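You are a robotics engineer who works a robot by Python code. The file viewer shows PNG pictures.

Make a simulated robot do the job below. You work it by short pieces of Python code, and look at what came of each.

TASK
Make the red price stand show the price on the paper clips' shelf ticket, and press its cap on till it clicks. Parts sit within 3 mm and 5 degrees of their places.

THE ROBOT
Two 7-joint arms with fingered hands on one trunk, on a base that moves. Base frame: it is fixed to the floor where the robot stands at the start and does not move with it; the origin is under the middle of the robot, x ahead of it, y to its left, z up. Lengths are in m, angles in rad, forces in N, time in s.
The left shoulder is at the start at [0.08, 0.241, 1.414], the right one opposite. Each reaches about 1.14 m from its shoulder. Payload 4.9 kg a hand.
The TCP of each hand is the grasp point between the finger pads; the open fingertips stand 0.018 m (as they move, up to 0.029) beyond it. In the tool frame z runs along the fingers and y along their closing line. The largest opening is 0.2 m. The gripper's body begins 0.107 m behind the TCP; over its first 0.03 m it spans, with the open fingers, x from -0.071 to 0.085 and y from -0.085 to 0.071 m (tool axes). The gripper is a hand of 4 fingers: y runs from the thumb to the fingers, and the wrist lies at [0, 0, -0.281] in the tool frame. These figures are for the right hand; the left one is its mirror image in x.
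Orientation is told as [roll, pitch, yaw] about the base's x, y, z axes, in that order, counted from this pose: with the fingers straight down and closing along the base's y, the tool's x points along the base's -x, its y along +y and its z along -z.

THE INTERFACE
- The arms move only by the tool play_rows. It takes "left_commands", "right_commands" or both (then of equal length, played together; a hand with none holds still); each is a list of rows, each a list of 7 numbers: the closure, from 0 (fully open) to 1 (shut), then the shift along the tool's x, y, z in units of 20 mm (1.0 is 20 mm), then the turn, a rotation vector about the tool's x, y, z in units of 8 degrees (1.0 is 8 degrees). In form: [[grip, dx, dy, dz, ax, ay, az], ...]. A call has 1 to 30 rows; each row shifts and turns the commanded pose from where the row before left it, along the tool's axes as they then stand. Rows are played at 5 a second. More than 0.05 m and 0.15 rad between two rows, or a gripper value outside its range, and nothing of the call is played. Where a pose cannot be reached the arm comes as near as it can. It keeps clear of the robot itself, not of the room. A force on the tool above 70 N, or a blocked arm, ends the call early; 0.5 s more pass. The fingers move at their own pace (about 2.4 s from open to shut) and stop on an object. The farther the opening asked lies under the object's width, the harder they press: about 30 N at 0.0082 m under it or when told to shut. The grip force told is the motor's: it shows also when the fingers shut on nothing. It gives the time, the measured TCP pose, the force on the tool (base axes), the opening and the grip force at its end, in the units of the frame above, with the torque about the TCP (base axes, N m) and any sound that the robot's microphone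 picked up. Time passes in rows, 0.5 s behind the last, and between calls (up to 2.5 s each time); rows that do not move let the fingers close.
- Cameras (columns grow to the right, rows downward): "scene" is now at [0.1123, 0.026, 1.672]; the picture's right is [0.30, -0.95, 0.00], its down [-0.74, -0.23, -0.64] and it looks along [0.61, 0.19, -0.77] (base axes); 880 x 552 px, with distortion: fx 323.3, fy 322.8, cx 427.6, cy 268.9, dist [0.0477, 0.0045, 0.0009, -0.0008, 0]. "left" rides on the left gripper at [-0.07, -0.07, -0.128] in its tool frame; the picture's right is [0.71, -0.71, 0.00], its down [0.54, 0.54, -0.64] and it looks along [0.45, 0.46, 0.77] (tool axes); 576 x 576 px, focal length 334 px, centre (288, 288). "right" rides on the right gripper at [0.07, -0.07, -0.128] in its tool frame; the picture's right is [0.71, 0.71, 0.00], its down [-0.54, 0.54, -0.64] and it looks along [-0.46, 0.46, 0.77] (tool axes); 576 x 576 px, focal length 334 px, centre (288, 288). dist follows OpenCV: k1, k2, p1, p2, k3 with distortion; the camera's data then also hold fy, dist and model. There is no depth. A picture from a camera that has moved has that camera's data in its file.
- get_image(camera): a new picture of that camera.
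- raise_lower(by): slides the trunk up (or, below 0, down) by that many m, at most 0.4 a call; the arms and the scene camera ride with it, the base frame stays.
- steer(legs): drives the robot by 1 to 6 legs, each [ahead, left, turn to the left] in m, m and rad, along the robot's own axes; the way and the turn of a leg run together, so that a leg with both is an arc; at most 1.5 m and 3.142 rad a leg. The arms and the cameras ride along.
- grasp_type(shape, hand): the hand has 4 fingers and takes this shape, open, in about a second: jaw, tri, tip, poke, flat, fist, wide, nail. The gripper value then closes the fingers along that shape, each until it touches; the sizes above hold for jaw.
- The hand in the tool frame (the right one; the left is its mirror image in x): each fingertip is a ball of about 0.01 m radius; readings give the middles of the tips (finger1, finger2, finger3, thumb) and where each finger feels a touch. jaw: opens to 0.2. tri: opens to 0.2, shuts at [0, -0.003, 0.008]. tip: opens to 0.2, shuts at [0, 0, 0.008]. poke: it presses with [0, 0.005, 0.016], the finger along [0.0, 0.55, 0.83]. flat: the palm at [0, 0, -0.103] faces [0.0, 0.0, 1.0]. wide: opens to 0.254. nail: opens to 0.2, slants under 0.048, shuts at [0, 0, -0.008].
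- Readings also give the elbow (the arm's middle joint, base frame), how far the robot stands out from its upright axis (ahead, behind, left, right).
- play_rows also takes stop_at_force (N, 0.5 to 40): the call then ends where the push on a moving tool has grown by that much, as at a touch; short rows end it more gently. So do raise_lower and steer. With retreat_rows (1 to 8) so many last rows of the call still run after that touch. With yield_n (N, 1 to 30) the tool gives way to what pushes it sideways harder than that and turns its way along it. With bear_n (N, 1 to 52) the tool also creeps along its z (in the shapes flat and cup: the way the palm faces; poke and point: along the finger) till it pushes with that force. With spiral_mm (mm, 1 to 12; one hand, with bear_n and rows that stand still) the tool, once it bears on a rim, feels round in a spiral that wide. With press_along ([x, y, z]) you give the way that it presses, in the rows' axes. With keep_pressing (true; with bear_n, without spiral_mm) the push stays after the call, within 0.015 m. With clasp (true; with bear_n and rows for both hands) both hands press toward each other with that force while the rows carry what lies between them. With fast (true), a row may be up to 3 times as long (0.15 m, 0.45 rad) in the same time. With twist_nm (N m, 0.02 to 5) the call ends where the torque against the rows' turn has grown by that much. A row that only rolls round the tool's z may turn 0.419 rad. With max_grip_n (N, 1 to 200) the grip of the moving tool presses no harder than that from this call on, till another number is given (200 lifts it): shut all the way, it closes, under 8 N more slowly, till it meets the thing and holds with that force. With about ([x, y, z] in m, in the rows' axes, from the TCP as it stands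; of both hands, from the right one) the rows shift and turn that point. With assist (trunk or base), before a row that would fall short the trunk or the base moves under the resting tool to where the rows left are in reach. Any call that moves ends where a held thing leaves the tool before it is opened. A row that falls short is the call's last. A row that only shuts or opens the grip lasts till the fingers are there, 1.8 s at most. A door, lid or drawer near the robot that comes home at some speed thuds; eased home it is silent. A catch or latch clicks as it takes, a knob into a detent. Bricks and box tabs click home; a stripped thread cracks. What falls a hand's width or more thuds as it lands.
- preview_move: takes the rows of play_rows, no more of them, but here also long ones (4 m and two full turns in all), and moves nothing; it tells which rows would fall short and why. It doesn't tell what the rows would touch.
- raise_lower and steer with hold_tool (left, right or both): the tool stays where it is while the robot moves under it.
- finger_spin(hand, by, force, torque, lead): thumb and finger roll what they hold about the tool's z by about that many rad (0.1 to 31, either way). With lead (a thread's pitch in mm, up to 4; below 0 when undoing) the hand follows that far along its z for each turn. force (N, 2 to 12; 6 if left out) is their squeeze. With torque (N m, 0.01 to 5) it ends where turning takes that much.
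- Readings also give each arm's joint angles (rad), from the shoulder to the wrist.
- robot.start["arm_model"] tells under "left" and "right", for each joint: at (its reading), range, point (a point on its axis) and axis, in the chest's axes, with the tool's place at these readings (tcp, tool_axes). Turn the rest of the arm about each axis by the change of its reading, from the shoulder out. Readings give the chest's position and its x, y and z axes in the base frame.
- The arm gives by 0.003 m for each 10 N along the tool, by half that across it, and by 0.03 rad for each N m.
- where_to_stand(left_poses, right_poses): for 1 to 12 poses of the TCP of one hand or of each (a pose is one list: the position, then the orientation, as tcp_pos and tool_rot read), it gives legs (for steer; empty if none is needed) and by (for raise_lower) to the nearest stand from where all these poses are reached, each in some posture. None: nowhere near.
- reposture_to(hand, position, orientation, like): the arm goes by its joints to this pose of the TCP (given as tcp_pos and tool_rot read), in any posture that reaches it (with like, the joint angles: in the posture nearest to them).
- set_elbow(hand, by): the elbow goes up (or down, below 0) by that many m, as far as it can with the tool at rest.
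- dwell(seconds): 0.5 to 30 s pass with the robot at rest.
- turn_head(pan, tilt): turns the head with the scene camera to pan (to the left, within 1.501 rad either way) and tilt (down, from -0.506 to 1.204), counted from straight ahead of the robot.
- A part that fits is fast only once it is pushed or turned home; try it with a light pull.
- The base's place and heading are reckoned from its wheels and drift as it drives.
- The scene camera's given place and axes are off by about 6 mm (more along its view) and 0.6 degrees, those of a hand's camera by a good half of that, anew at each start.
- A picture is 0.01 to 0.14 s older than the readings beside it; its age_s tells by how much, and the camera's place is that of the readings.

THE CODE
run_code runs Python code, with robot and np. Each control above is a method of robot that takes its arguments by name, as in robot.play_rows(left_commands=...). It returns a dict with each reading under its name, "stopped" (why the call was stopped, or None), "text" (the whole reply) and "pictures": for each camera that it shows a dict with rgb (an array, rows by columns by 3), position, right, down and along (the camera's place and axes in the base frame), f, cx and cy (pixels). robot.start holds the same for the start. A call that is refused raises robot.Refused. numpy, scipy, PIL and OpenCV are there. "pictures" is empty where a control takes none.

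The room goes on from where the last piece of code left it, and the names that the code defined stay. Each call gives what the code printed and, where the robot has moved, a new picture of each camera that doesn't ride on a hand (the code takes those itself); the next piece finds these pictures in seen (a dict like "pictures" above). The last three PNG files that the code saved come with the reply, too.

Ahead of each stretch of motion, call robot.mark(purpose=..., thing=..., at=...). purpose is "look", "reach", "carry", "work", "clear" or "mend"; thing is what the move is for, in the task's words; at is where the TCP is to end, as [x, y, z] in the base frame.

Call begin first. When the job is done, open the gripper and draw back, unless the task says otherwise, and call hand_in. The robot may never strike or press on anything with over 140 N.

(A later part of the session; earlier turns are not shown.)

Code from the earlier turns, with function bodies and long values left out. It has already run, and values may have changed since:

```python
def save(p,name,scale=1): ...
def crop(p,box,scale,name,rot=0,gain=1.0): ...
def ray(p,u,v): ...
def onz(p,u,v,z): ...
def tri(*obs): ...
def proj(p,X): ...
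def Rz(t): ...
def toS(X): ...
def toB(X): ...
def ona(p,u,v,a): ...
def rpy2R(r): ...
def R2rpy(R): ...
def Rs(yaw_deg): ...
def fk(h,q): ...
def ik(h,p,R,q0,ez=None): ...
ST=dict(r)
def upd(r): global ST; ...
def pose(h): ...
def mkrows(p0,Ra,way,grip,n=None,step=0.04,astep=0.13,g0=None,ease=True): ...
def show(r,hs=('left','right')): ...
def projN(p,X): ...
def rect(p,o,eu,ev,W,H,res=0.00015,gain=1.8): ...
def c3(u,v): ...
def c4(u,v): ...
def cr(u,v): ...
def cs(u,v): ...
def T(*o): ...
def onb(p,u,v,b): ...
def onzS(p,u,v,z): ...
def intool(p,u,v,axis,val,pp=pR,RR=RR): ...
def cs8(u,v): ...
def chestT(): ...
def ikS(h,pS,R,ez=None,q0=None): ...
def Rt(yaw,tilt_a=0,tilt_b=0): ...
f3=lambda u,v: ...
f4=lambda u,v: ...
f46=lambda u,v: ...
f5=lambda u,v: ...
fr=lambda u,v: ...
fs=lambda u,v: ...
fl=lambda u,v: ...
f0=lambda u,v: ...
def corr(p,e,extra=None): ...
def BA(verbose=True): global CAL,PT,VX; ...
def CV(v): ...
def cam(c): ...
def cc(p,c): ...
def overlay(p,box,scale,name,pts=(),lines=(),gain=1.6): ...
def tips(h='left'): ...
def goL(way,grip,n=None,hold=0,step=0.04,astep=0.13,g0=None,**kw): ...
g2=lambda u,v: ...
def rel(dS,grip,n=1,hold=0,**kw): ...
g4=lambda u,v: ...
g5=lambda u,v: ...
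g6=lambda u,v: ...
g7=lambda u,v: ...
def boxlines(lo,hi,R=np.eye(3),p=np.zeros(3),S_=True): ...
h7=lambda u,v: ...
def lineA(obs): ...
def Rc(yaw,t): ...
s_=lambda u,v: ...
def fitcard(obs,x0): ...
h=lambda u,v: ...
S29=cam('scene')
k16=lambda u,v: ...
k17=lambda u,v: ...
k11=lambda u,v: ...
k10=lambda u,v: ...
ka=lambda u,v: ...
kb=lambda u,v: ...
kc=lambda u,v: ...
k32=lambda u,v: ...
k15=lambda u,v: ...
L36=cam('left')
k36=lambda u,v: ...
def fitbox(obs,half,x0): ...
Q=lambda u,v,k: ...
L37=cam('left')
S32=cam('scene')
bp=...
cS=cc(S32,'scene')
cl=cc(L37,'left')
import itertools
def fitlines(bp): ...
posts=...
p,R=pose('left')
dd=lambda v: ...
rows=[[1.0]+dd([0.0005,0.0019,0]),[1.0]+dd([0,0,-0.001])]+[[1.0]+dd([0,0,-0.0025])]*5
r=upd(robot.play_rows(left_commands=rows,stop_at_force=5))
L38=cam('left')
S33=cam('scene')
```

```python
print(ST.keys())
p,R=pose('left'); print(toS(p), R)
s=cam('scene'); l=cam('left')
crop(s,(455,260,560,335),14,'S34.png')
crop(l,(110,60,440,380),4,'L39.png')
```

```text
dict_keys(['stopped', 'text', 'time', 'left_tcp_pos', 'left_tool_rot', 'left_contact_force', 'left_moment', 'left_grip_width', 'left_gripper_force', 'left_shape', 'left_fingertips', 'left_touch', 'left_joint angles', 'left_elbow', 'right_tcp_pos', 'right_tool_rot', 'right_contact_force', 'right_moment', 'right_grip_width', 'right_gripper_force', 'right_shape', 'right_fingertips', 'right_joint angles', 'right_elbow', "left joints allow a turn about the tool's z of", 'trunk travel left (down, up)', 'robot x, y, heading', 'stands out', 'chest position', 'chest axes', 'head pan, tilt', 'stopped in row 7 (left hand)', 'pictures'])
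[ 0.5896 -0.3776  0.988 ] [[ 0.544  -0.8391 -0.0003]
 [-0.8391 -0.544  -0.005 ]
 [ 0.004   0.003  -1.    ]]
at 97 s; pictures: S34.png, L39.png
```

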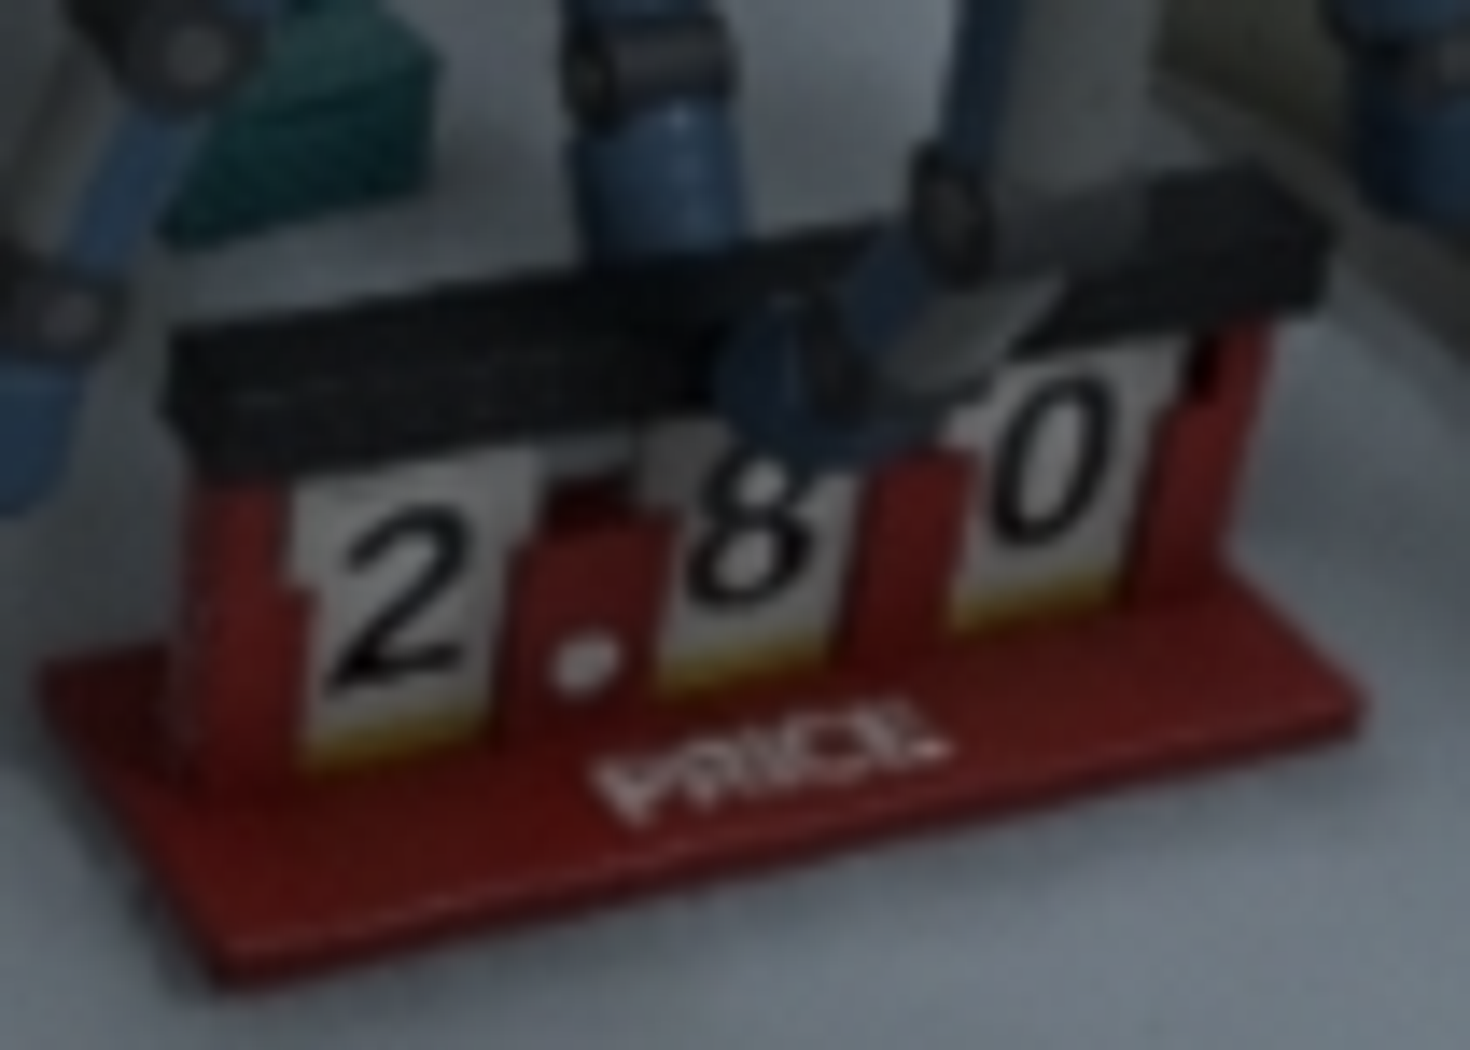

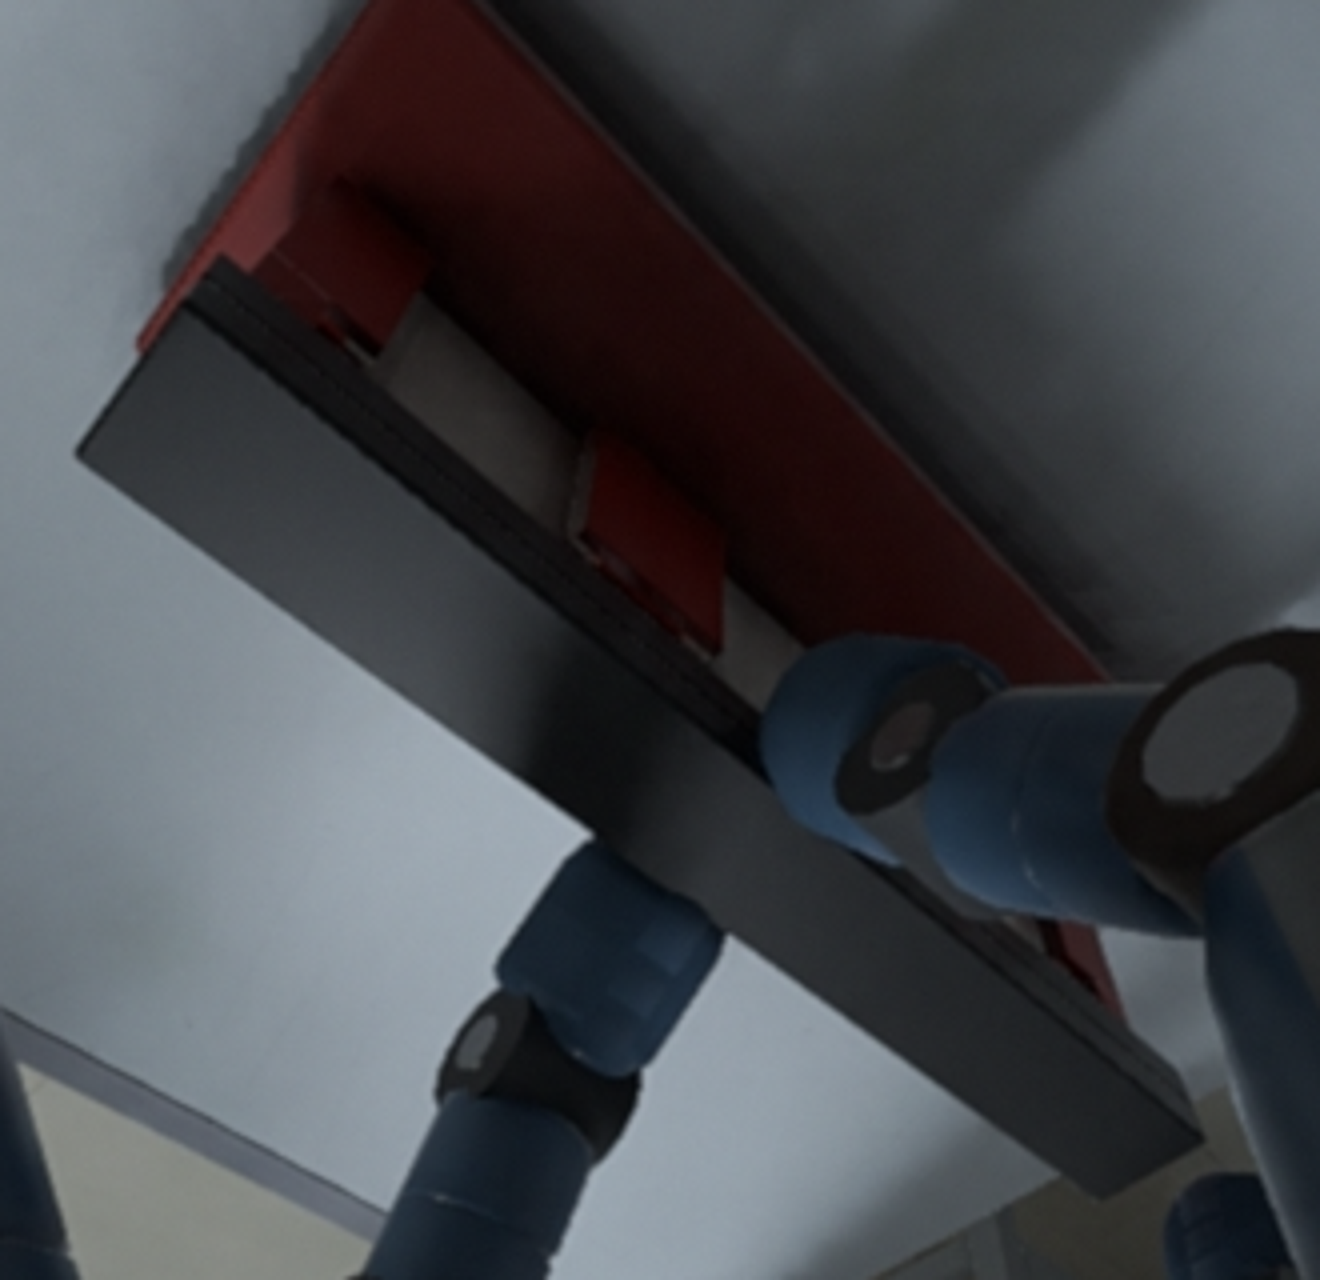

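```python
print(ST['text'])
overlay(cc(s,'scene'),(455,260,560,335),14,'S34o.png',lines=posts,gain=2.2)
overlay(cc(l,'left'),(110,60,440,380),4,'L39o.png',lines=posts,gain=2.0)
```

```text
time: 96.6
left_tcp_pos: [0.7001, 0.0032, 0.988]
left_tool_rot: [0.003, 0.004, 2.146]
left_contact_force: [-2.0, 0.4, 1.2]
left_moment: [0.02, 0.04, 0.0]
left_grip_width: 0.0177
left_gripper_force: 20.3
left_shape: tip
left_fingertips: [[-0.1151, 0.0002, 0.0058], [-0.0005, 0.017, 0.0068], [0.1151, 0.0003, 0.0065], [0.0002, -0.0167, 0.0083]]
left_touch: [-, [0.0002, 0.011, 0.0071], -, [-0.0009, -0.0104, 0.0071]]
left_joint angles: [0.384, 1.92, -1.508, 1.485, -1.227, 1.653, 1.703]
left_elbow: [0.4831, 0.361, 1.221]
right_tcp_pos: [0.3959, -0.2435, 0.9706]
right_tool_rot: [-0.002, 0.003, -1.789]
right_contact_force: [0.4, -0.1, -0.1]
right_moment: [0.0, 0.0, -0.01]
right_grip_width: 0.0393
right_gripper_force: 0.1
right_shape: tip
right_fingertips: [[0.1456, -0.0001, -0.0142], [0.0, 0.0298, 0.0077], [-0.1464, -0.0001, -0.0144], [-0.0003, -0.0305, 0.0075]]
right_joint angles: [1.203, 1.778, -1.063, 2.471, 2.098, -1.703, 1.574]
right_elbow: [0.2695, -0.6317, 1.1796]
left joints allow a turn about the tool's z of: [4.712, -1.396]
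trunk travel left (down, up): [-0.082, 0.758]
robot x, y, heading: [-0.001, 0.0012, 0.004]
stands out: [0.777, 0.3, 0.435, 0.706]
chest position: [0.0035, -0.0014, 1.0656]
chest axes: [[1.0, 0.0, -0.0039], [0.0, 1.0, 0.0013], [0.0039, -0.0013, 1.0]]
head pan, tilt: [0.251, 0.552]
stopped in row 7 (left hand): the force on the tool changed by as much as was asked; the commanded pose now lies on the row's line, as far along as the tool got
at 97 s; pictures: S34o.png, L39o.png
```

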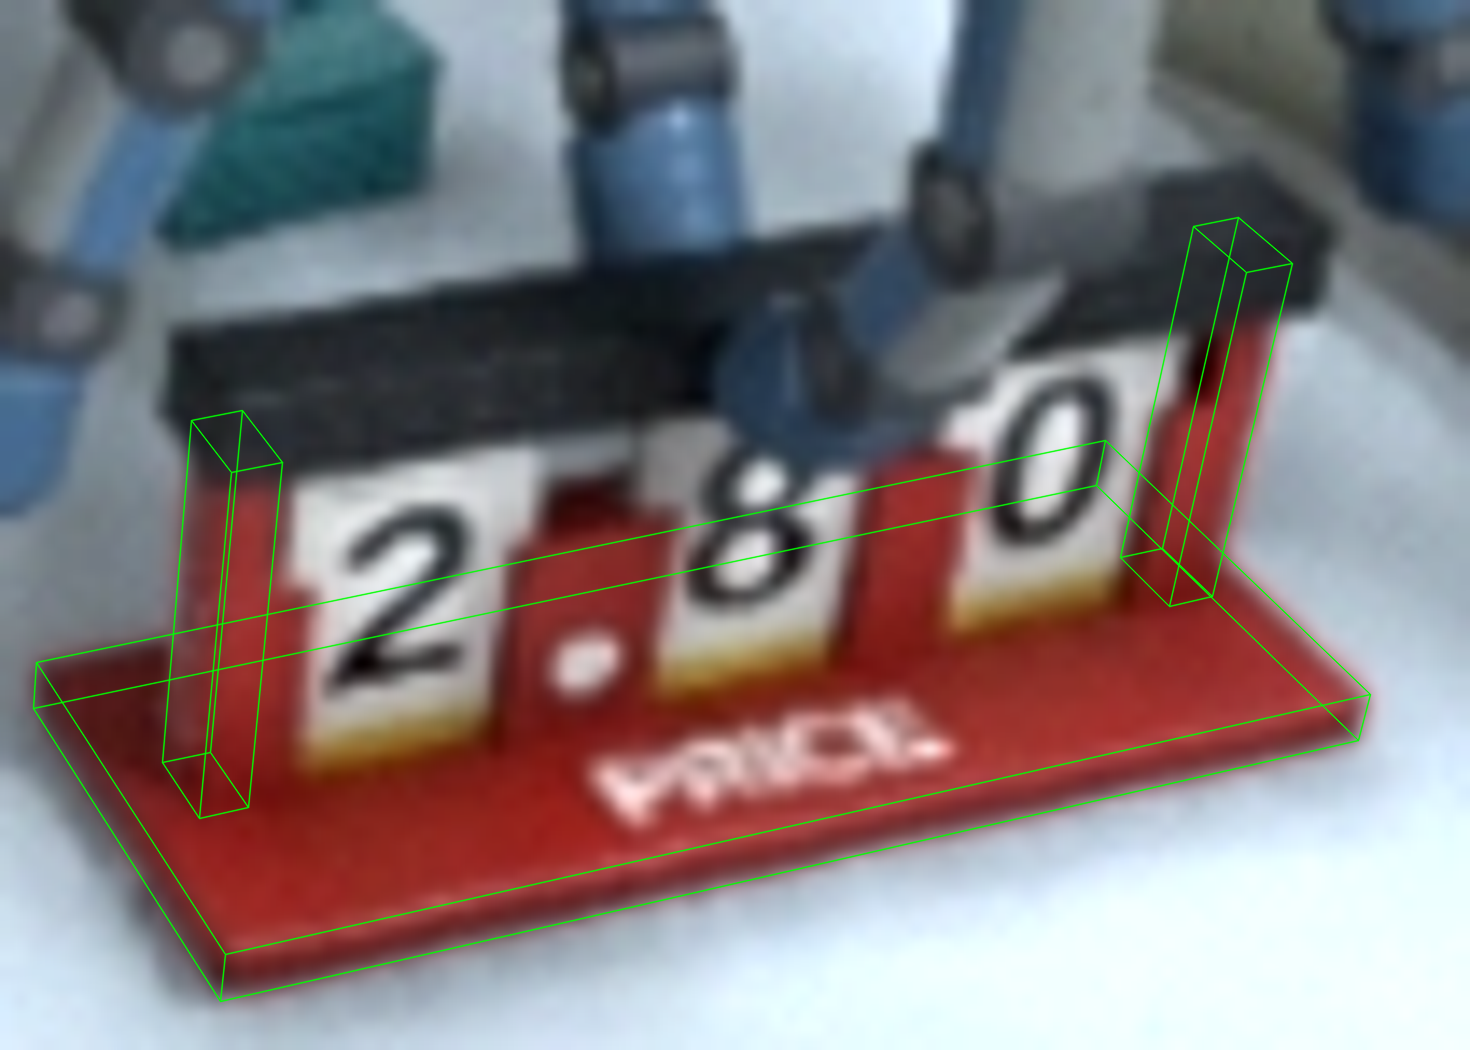

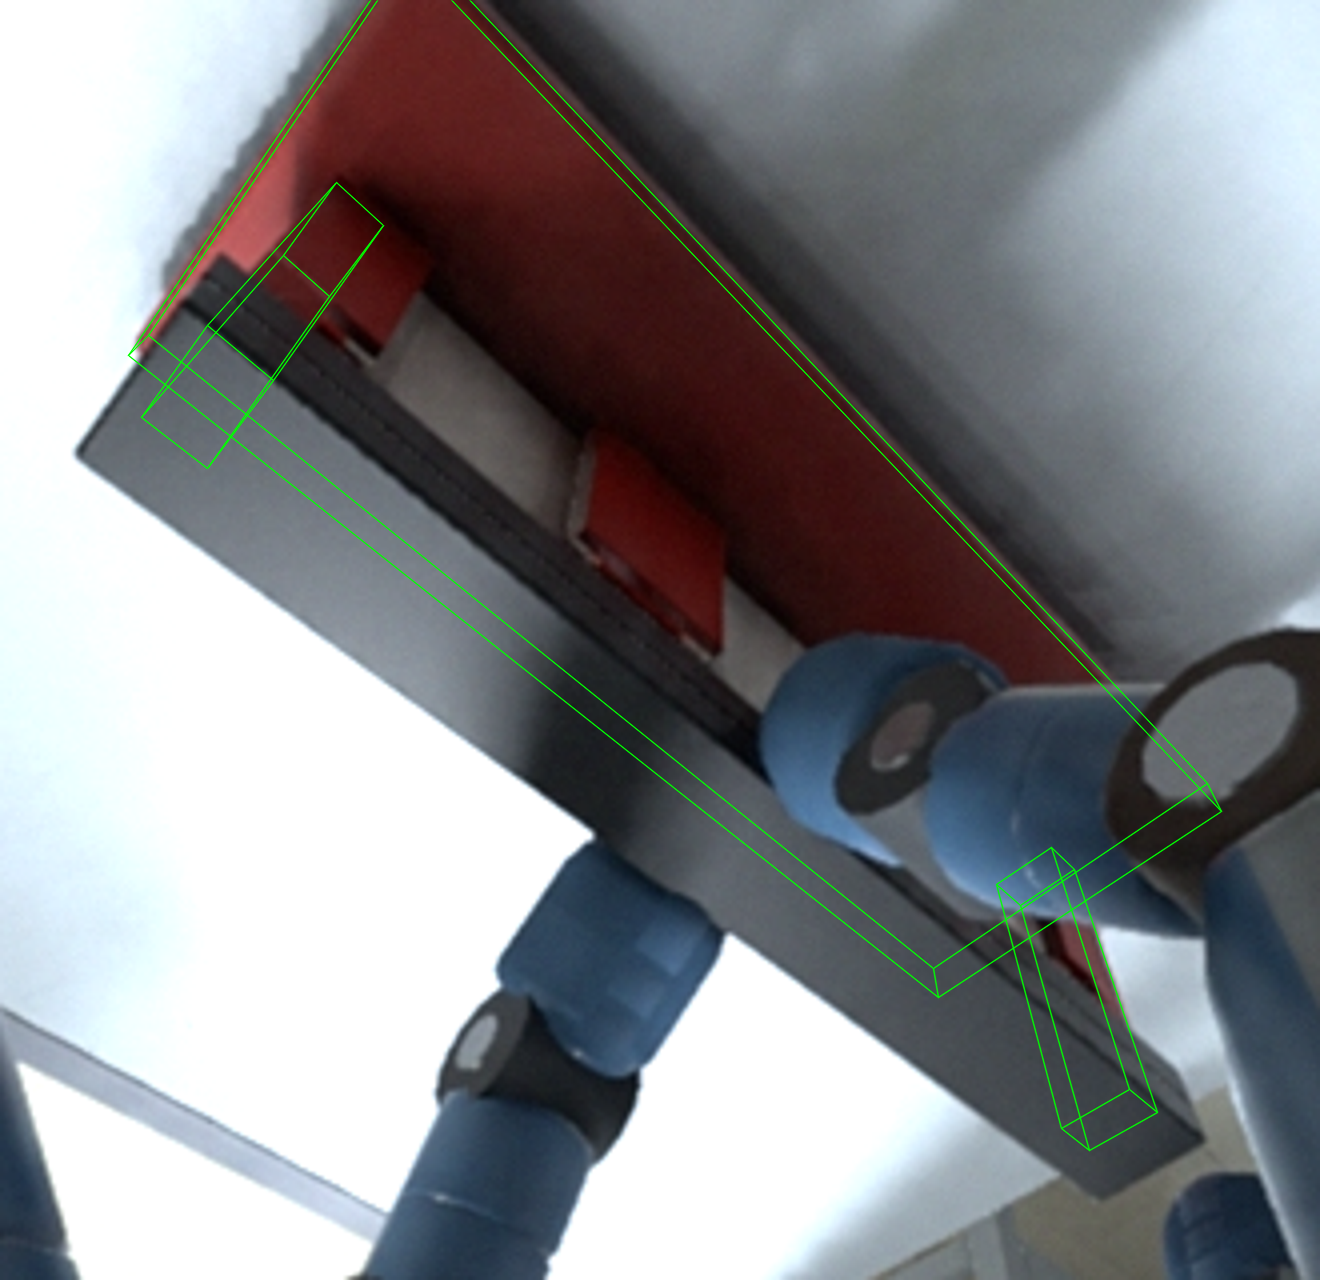

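```python
robot.mark(purpose="work",thing="price stand's cap",at=toB([0.5888,-0.3764,0.981]).tolist())
p,R=pose('left')
def row(dS,g=1.0): return [g]+(R.T@toB(dS)/0.02).tolist()+[0,0,0]
rows=[row([-0.0008,0.0013,0.0])]+[row([0,0,-0.0015])]*8
r=upd(robot.play_rows(left_commands=rows,stop_at_force=12));show(r,('left',))
print(r['left_fingertips'],r['left_touch'])
s=cam('scene'); l=cam('left')
overlay(cc(s,'scene'),(455,260,560,335),14,'S35o.png',lines=posts[:24],gain=2.2)
crop(l,(110,60,440,380),4,'L40.png',gain=2.0)
```

```text
stopped stopped in row 8 (left hand): the force on the tool changed by as much as was asked; the commanded pose now lies on the row's line, as far along as the tool got t 98.8
left tcpS [ 0.589  -0.3759  0.9845] rpyS [-0.06  0.29 89.94] F [ 1.5 -0.7  2.8] M [-0.01 -0.04  0.01] w 0.0176 gf 20.6 elbowS [0.6045 0.0403 1.222 ] q [0.389, 1.92, -1.51, 1.497, -1.23, 1.644, 1.709]
   left_touch [None, [-0.0009, 0.0114, 0.0072], None, [0.0013, -0.0102, 0.0073]]
   left joints allow a turn about the tool's z of [4.712, -1.396]
   stopped in row 8 (left hand) the force on the tool changed by as much as was asked; the commanded pose now lies on the row's line, as far along as the tool got
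[[-0.1151, 0.0002, 0.0058], [-0.0007, 0.0186, 0.007], [0.1151, 0.0003, 0.0065], [-0.0006, -0.0157, 0.0084]] [None, [-0.0009, 0.0114, 0.0072], None, [0.0013, -0.0102, 0.0073]]
at 99 s; pictures: scene, S35o.png, L40.png
```

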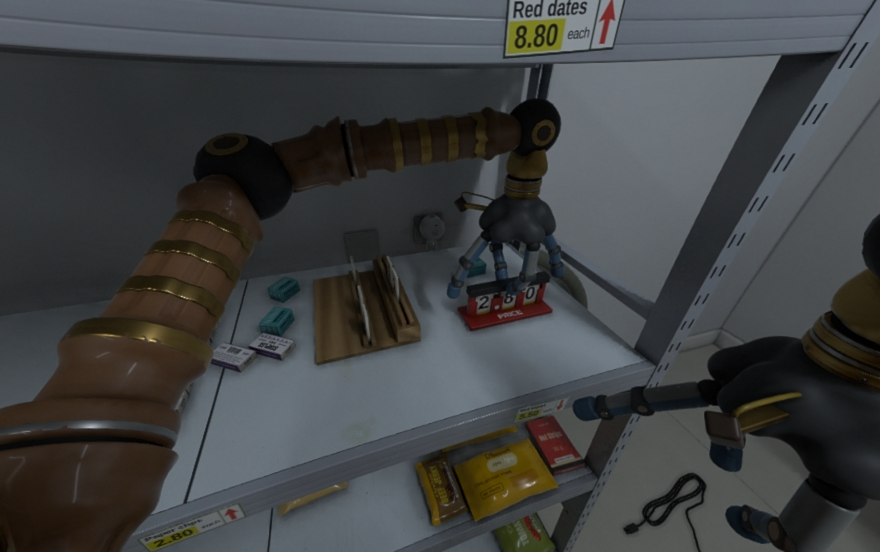

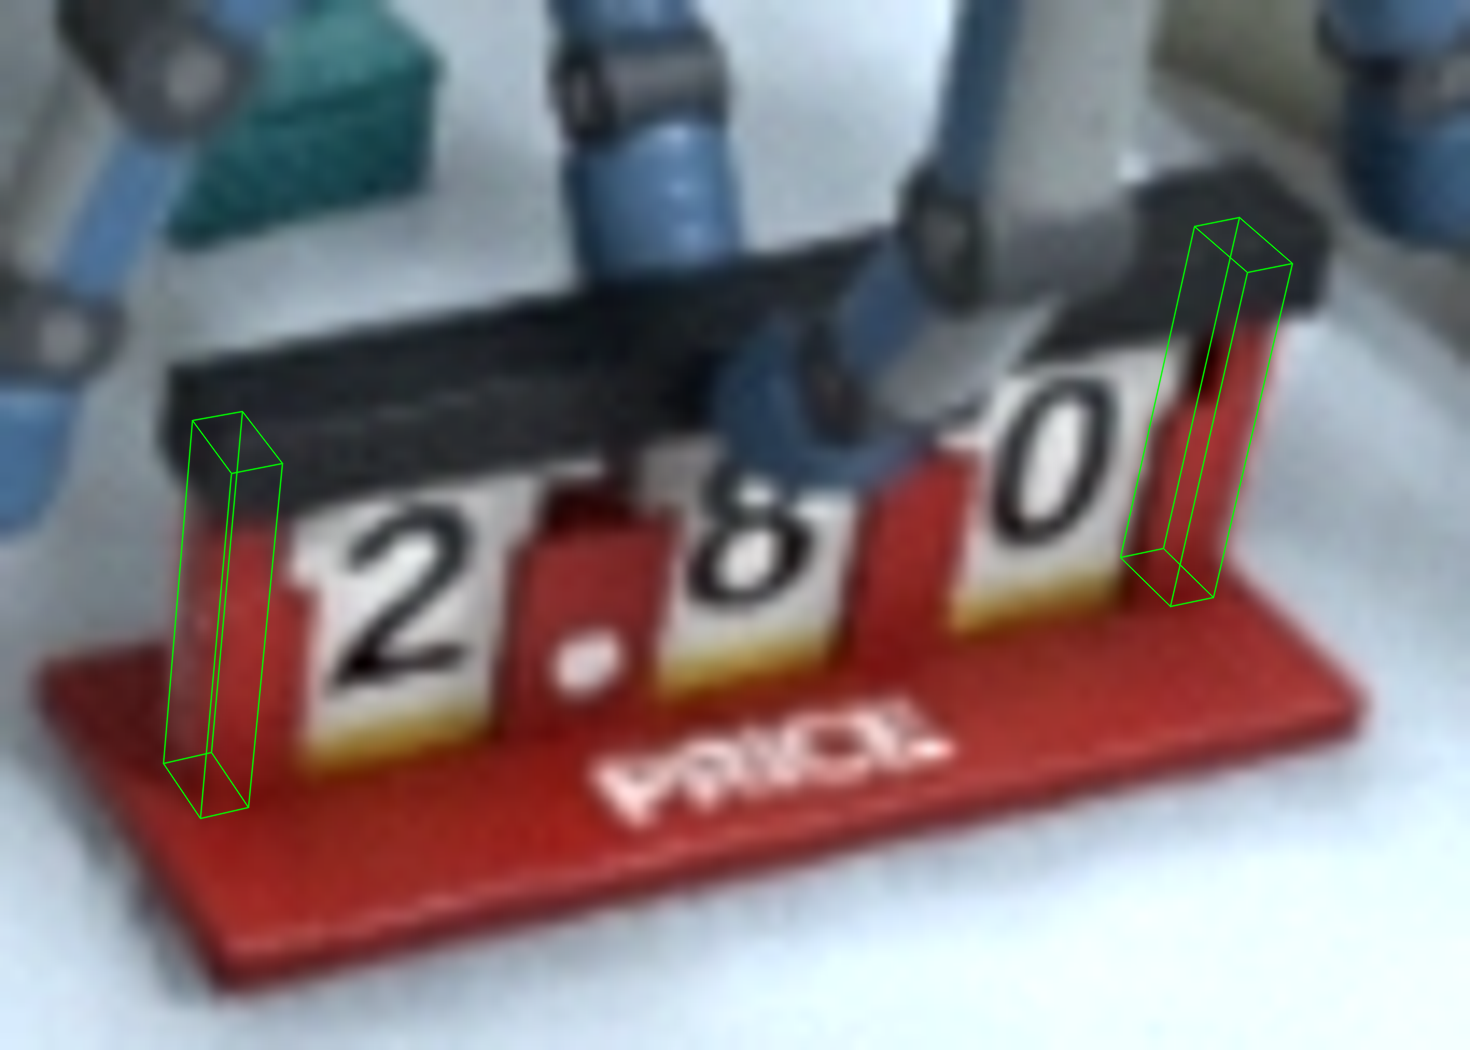

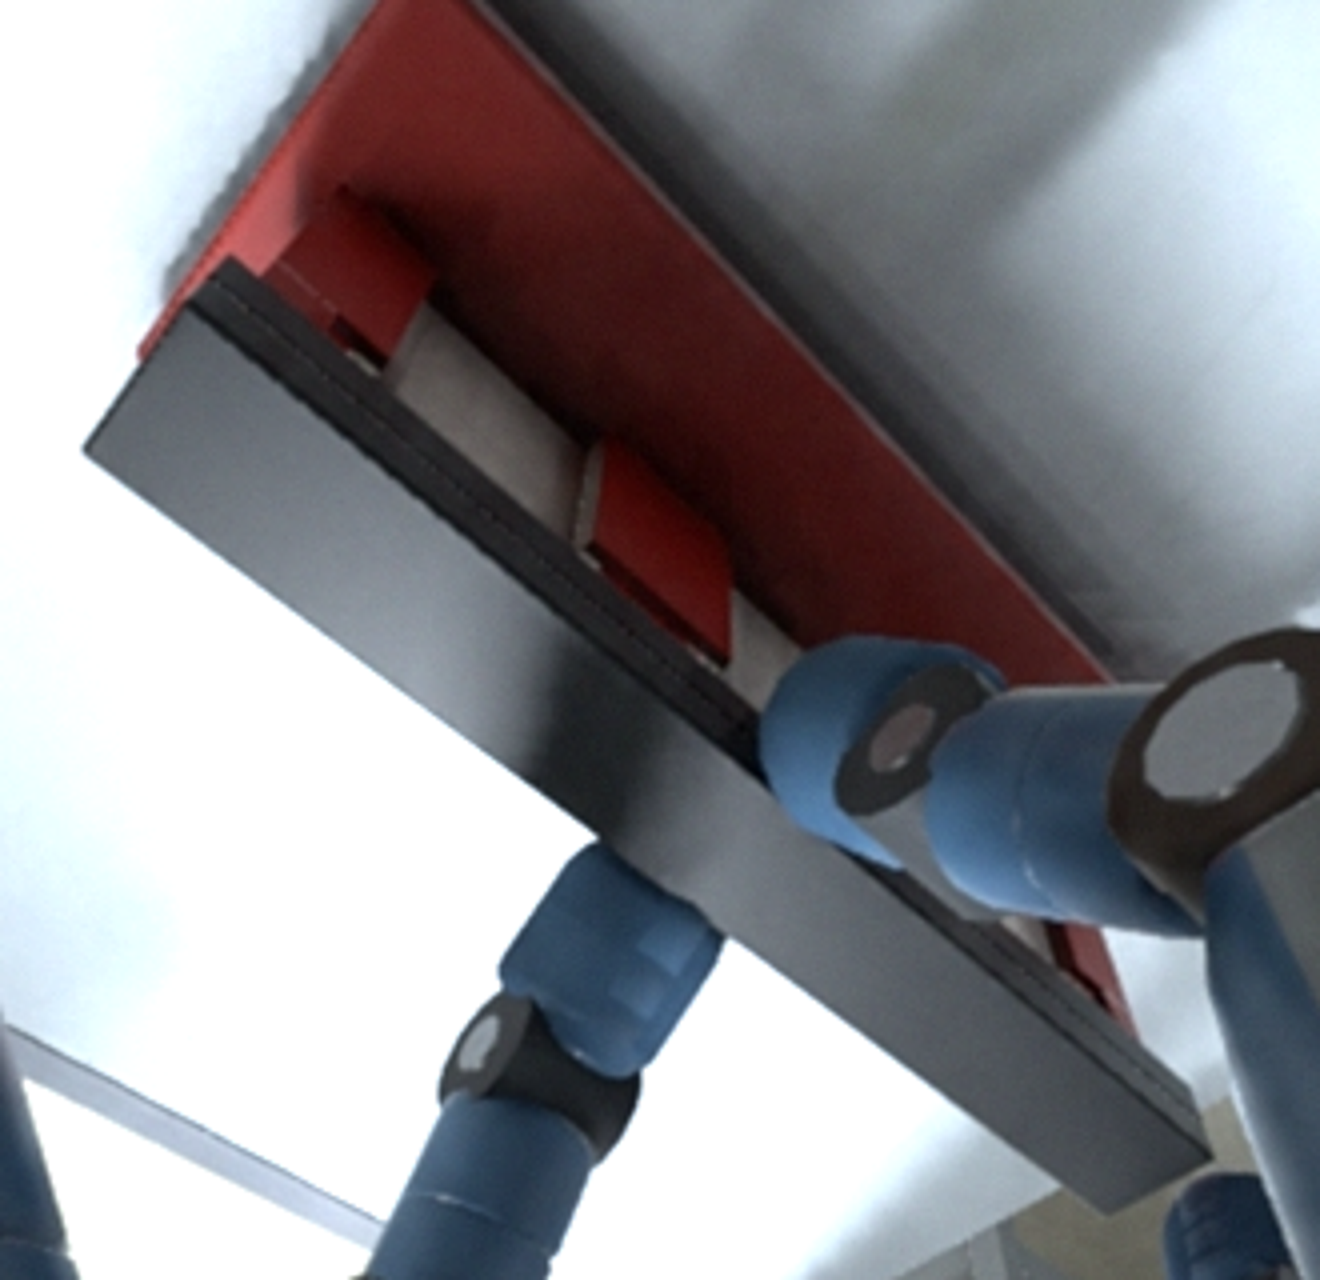

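```python
robot.mark(purpose="work",thing="price stand's cap",at=toB([0.5893,-0.3762,0.982]).tolist())
p,R=pose('left')
rows=[row([0.0003,-0.0002,-0.0015])]+[row([0,0,-0.0015])]*8
r=upd(robot.play_rows(left_commands=rows,stop_at_force=24,max_grip_n=30));show(r,('left',))
print(r['text'])
s=cam('scene'); l=cam('left')
overlay(cc(s,'scene'),(455,260,560,335),14,'S36o.png',lines=posts[:24],gain=2.2)
crop(l,(110,60,440,380),4,'L41.png',gain=2.0)
```

```text
stopped None t 100.9
left tcpS [ 0.5874 -0.376   0.9812] rpyS [-0.11  0.57 90.  ] F [-1.3  1.8 25.3] M [-0.01  0.02  0.02] w 0.0183 gf 29.8 elbowS [0.6029 0.0444 1.2178] q [0.391, 1.913, -1.515, 1.501, -1.236, 1.635, 1.709]
   left_touch [None, [-0.0005, 0.0104, 0.0057], None, [0.0, -0.0102, 0.0079]]
   left joints allow a turn about the tool's z of [4.712, -1.396]
   heard snap
time: 100.9
left_tcp_pos: [0.6974, 0.0034, 0.9812]
left_tool_rot: [-0.002, 0.01, 2.145]
left_contact_force: [-2.1, 0.8, 25.3]
left_moment: [-0.02, 0.01, 0.02]
left_grip_width: 0.0183
left_gripper_force: 29.8
left_shape: tip
left_fingertips: [[-0.1151, 0.0002, 0.0058], [0.0, 0.017, 0.0062], [0.1151, 0.0003, 0.0065], [0.0002, -0.0156, 0.0078]]
left_touch: [-, [-0.0005, 0.0104, 0.0057], -, [0.0, -0.0102, 0.0079]]
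left_joint angles: [0.391, 1.913, -1.515, 1.501, -1.236, 1.635, 1.709]
left_elbow: [0.4821, 0.3648, 1.2178]
right_tcp_pos: [0.3936, -0.2436, 0.9713]
right_tool_rot: [-0.002, 0.003, -1.789]
right_contact_force: [-0.2, 1.2, 0.1]
right_moment: [-0.02, -0.03, 0.01]
right_grip_width: 0.0393
right_gripper_force: 0.0
right_shape: tip
right_fingertips: [[0.1456, -0.0001, -0.0142], [0.0, 0.0298, 0.0077], [-0.1464, -0.0001, -0.0144], [-0.0003, -0.0305, 0.0075]]
right_joint angles: [1.203, 1.777, -1.066, 2.47, 2.094, -1.703, 1.573]
right_elbow: [0.2693, -0.6349, 1.1755]
left joints allow a turn about the tool's z of: [4.712, -1.396]
trunk travel left (down, up): [-0.083, 0.757]
robot x, y, heading: [-0.001, 0.0012, 0.004]
stands out: [0.776, 0.3, 0.438, 0.705]
chest position: [0.0024, -0.0016, 1.0647]
chest axes: [[1.0, 0.0, -0.0023], [0.0, 1.0, 0.0011], [0.0023, -0.0011, 1.0]]
head pan, tilt: [0.251, 0.552]
heard: snap
at 101 s; pictures: scene, S36o.png, L41.png
```

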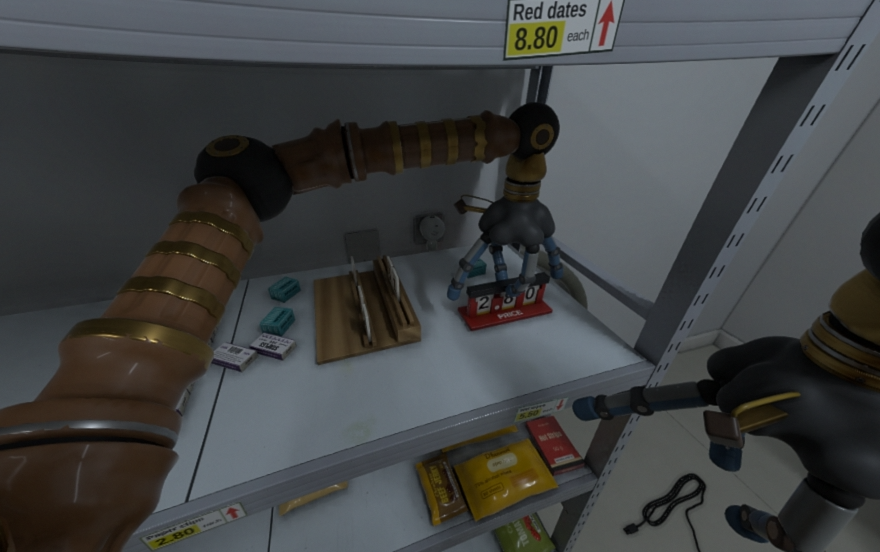

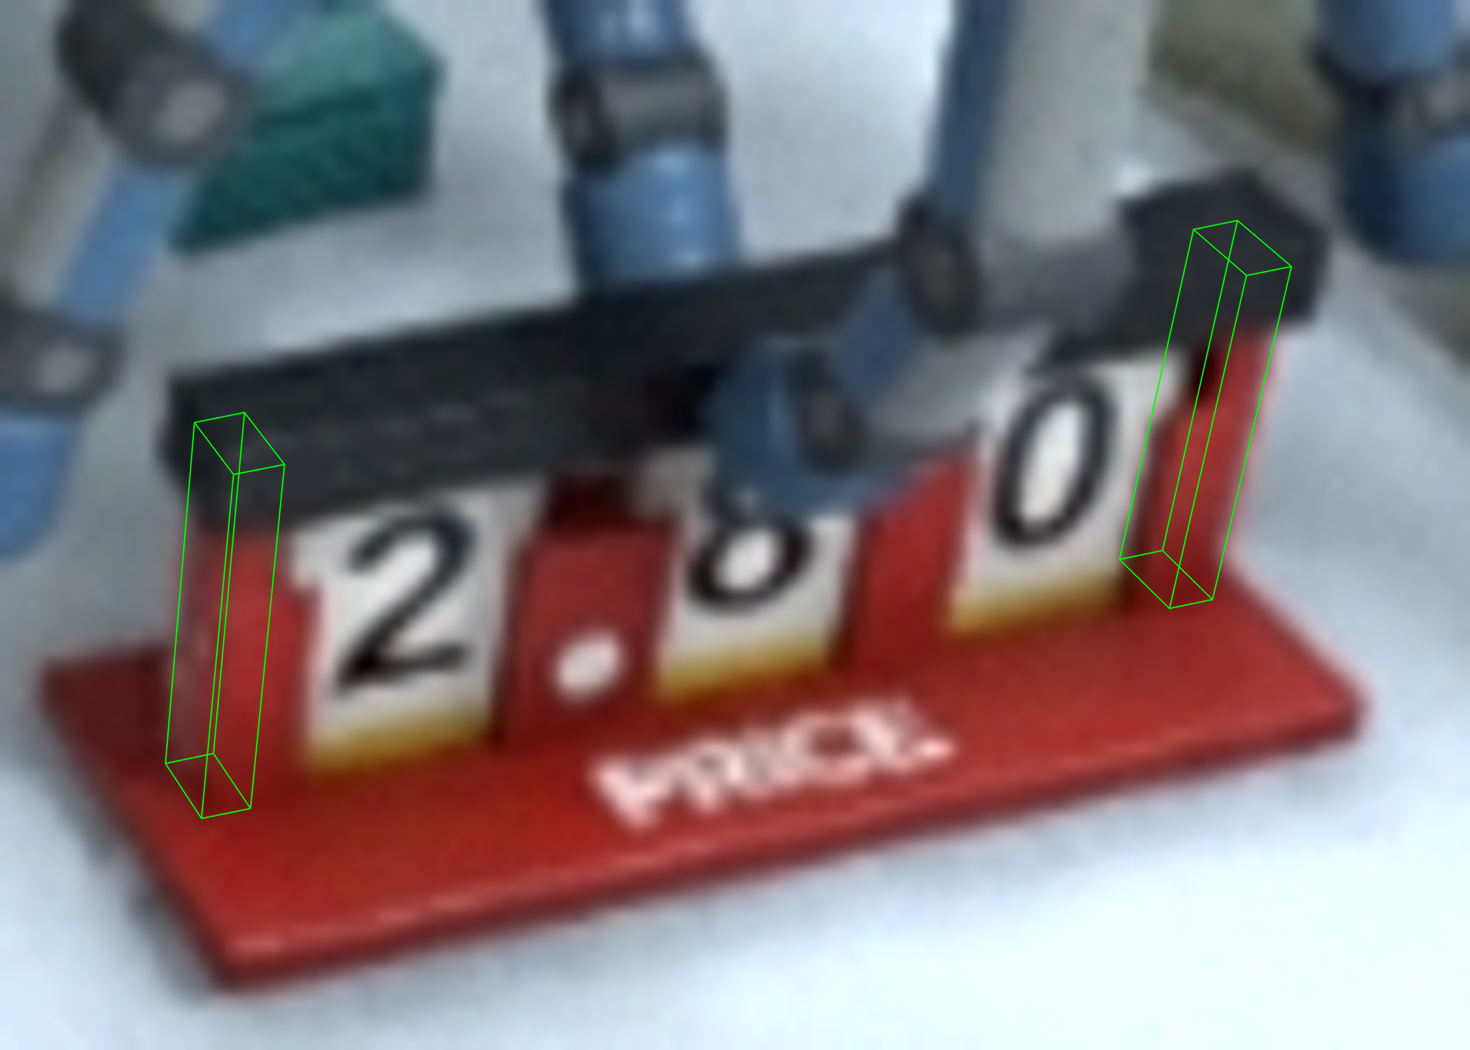

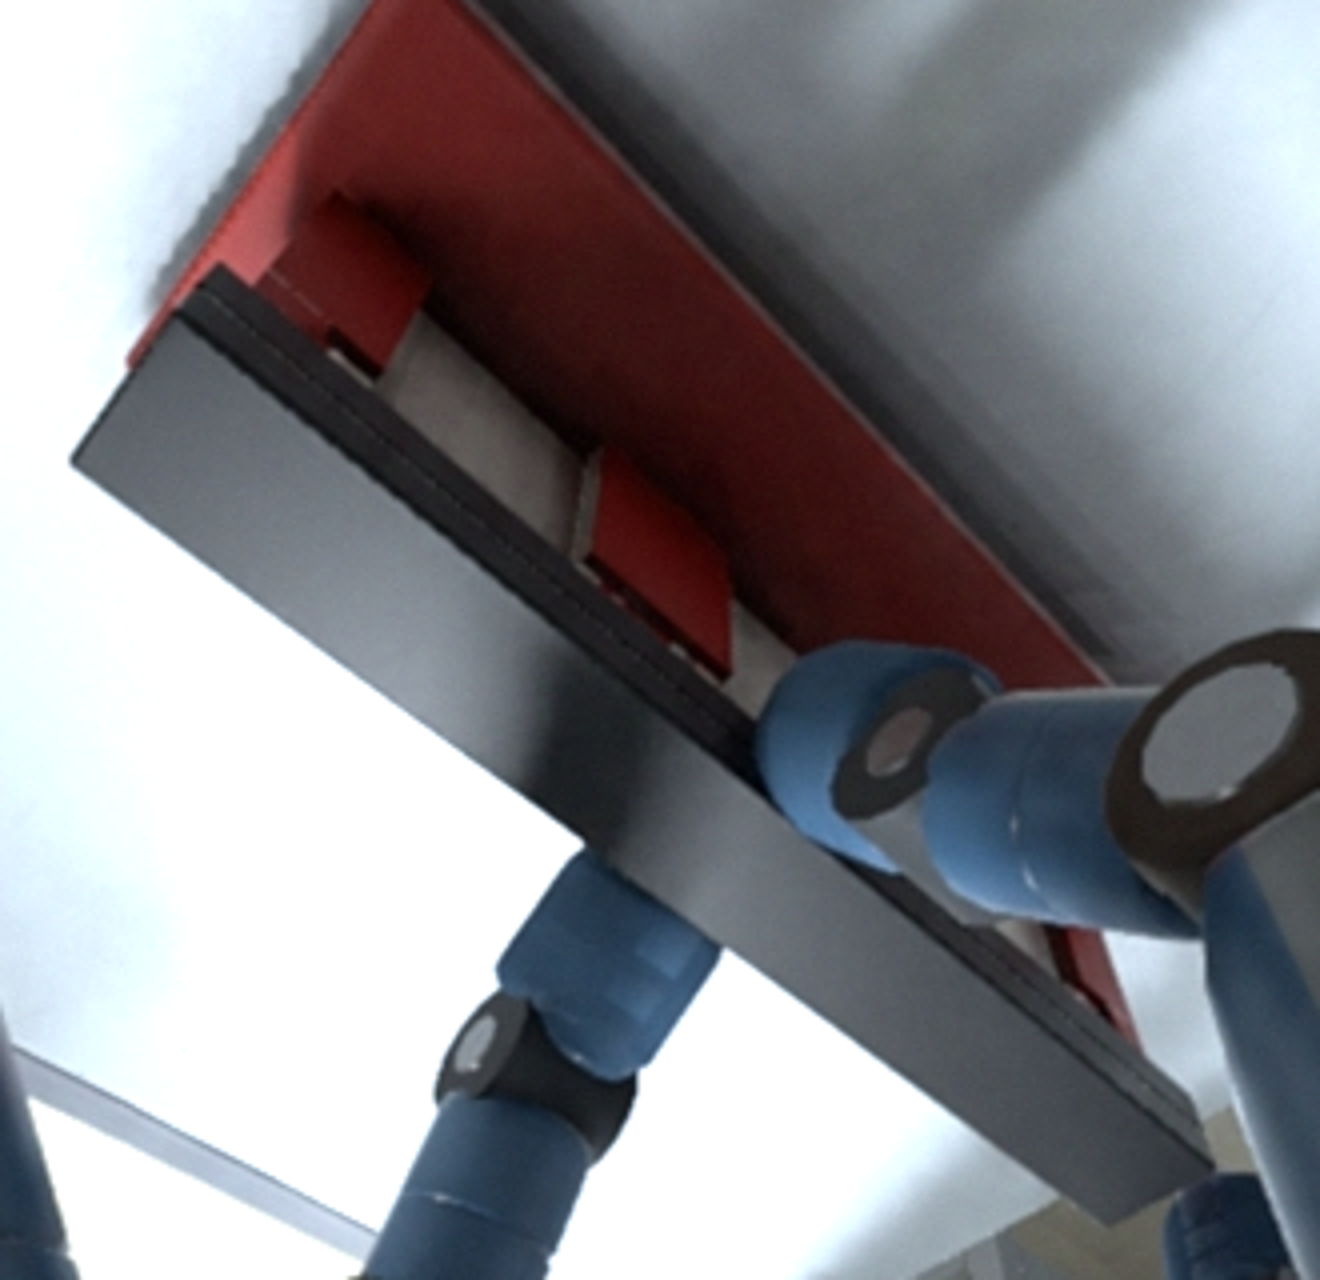

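```python
s_home,l_home=s,l
robot.mark(purpose="work",thing="price stand's cap",at=toB([0.589,-0.376,0.985]).tolist())
p,R=pose('left')
rows=[row([0,0,0.0035])]*3+[row([0,0,0.002])]*2+[row([0,0,0])]*3
r=upd(robot.play_rows(left_commands=rows));show(r,('left',))
s=cam('scene'); l=cam('left')
overlay(cc(s,'scene'),(455,260,560,335),14,'S37o.png',lines=posts,gain=2.2)
crop(l,(110,60,440,380),4,'L42.png',gain=2.0)
```

```text
stopped None t 102.6
left tcpS [ 0.5867 -0.3755  0.9831] rpyS [ 0.11  0.17 90.06] F [ 0.3  1.  -5. ] M [ 0.02 -0.    0.03] w 0.0178 gf 30.0 elbowS [0.6022 0.0393 1.2212] q [0.389, 1.92, -1.511, 1.499, -1.229, 1.642, 1.709]
   left_mean force [-0.52, 0.98, -4.9]
   left_touch [None, [-0.0007, 0.0115, 0.0073], None, [-0.0001, -0.0097, 0.0072]]
   right_mean force [0.15, 0.23, -0.02]
   left joints allow a turn about the tool's z of [4.712, -1.396]
at 103 s; pictures: scene, S37o.png, L42.png
```

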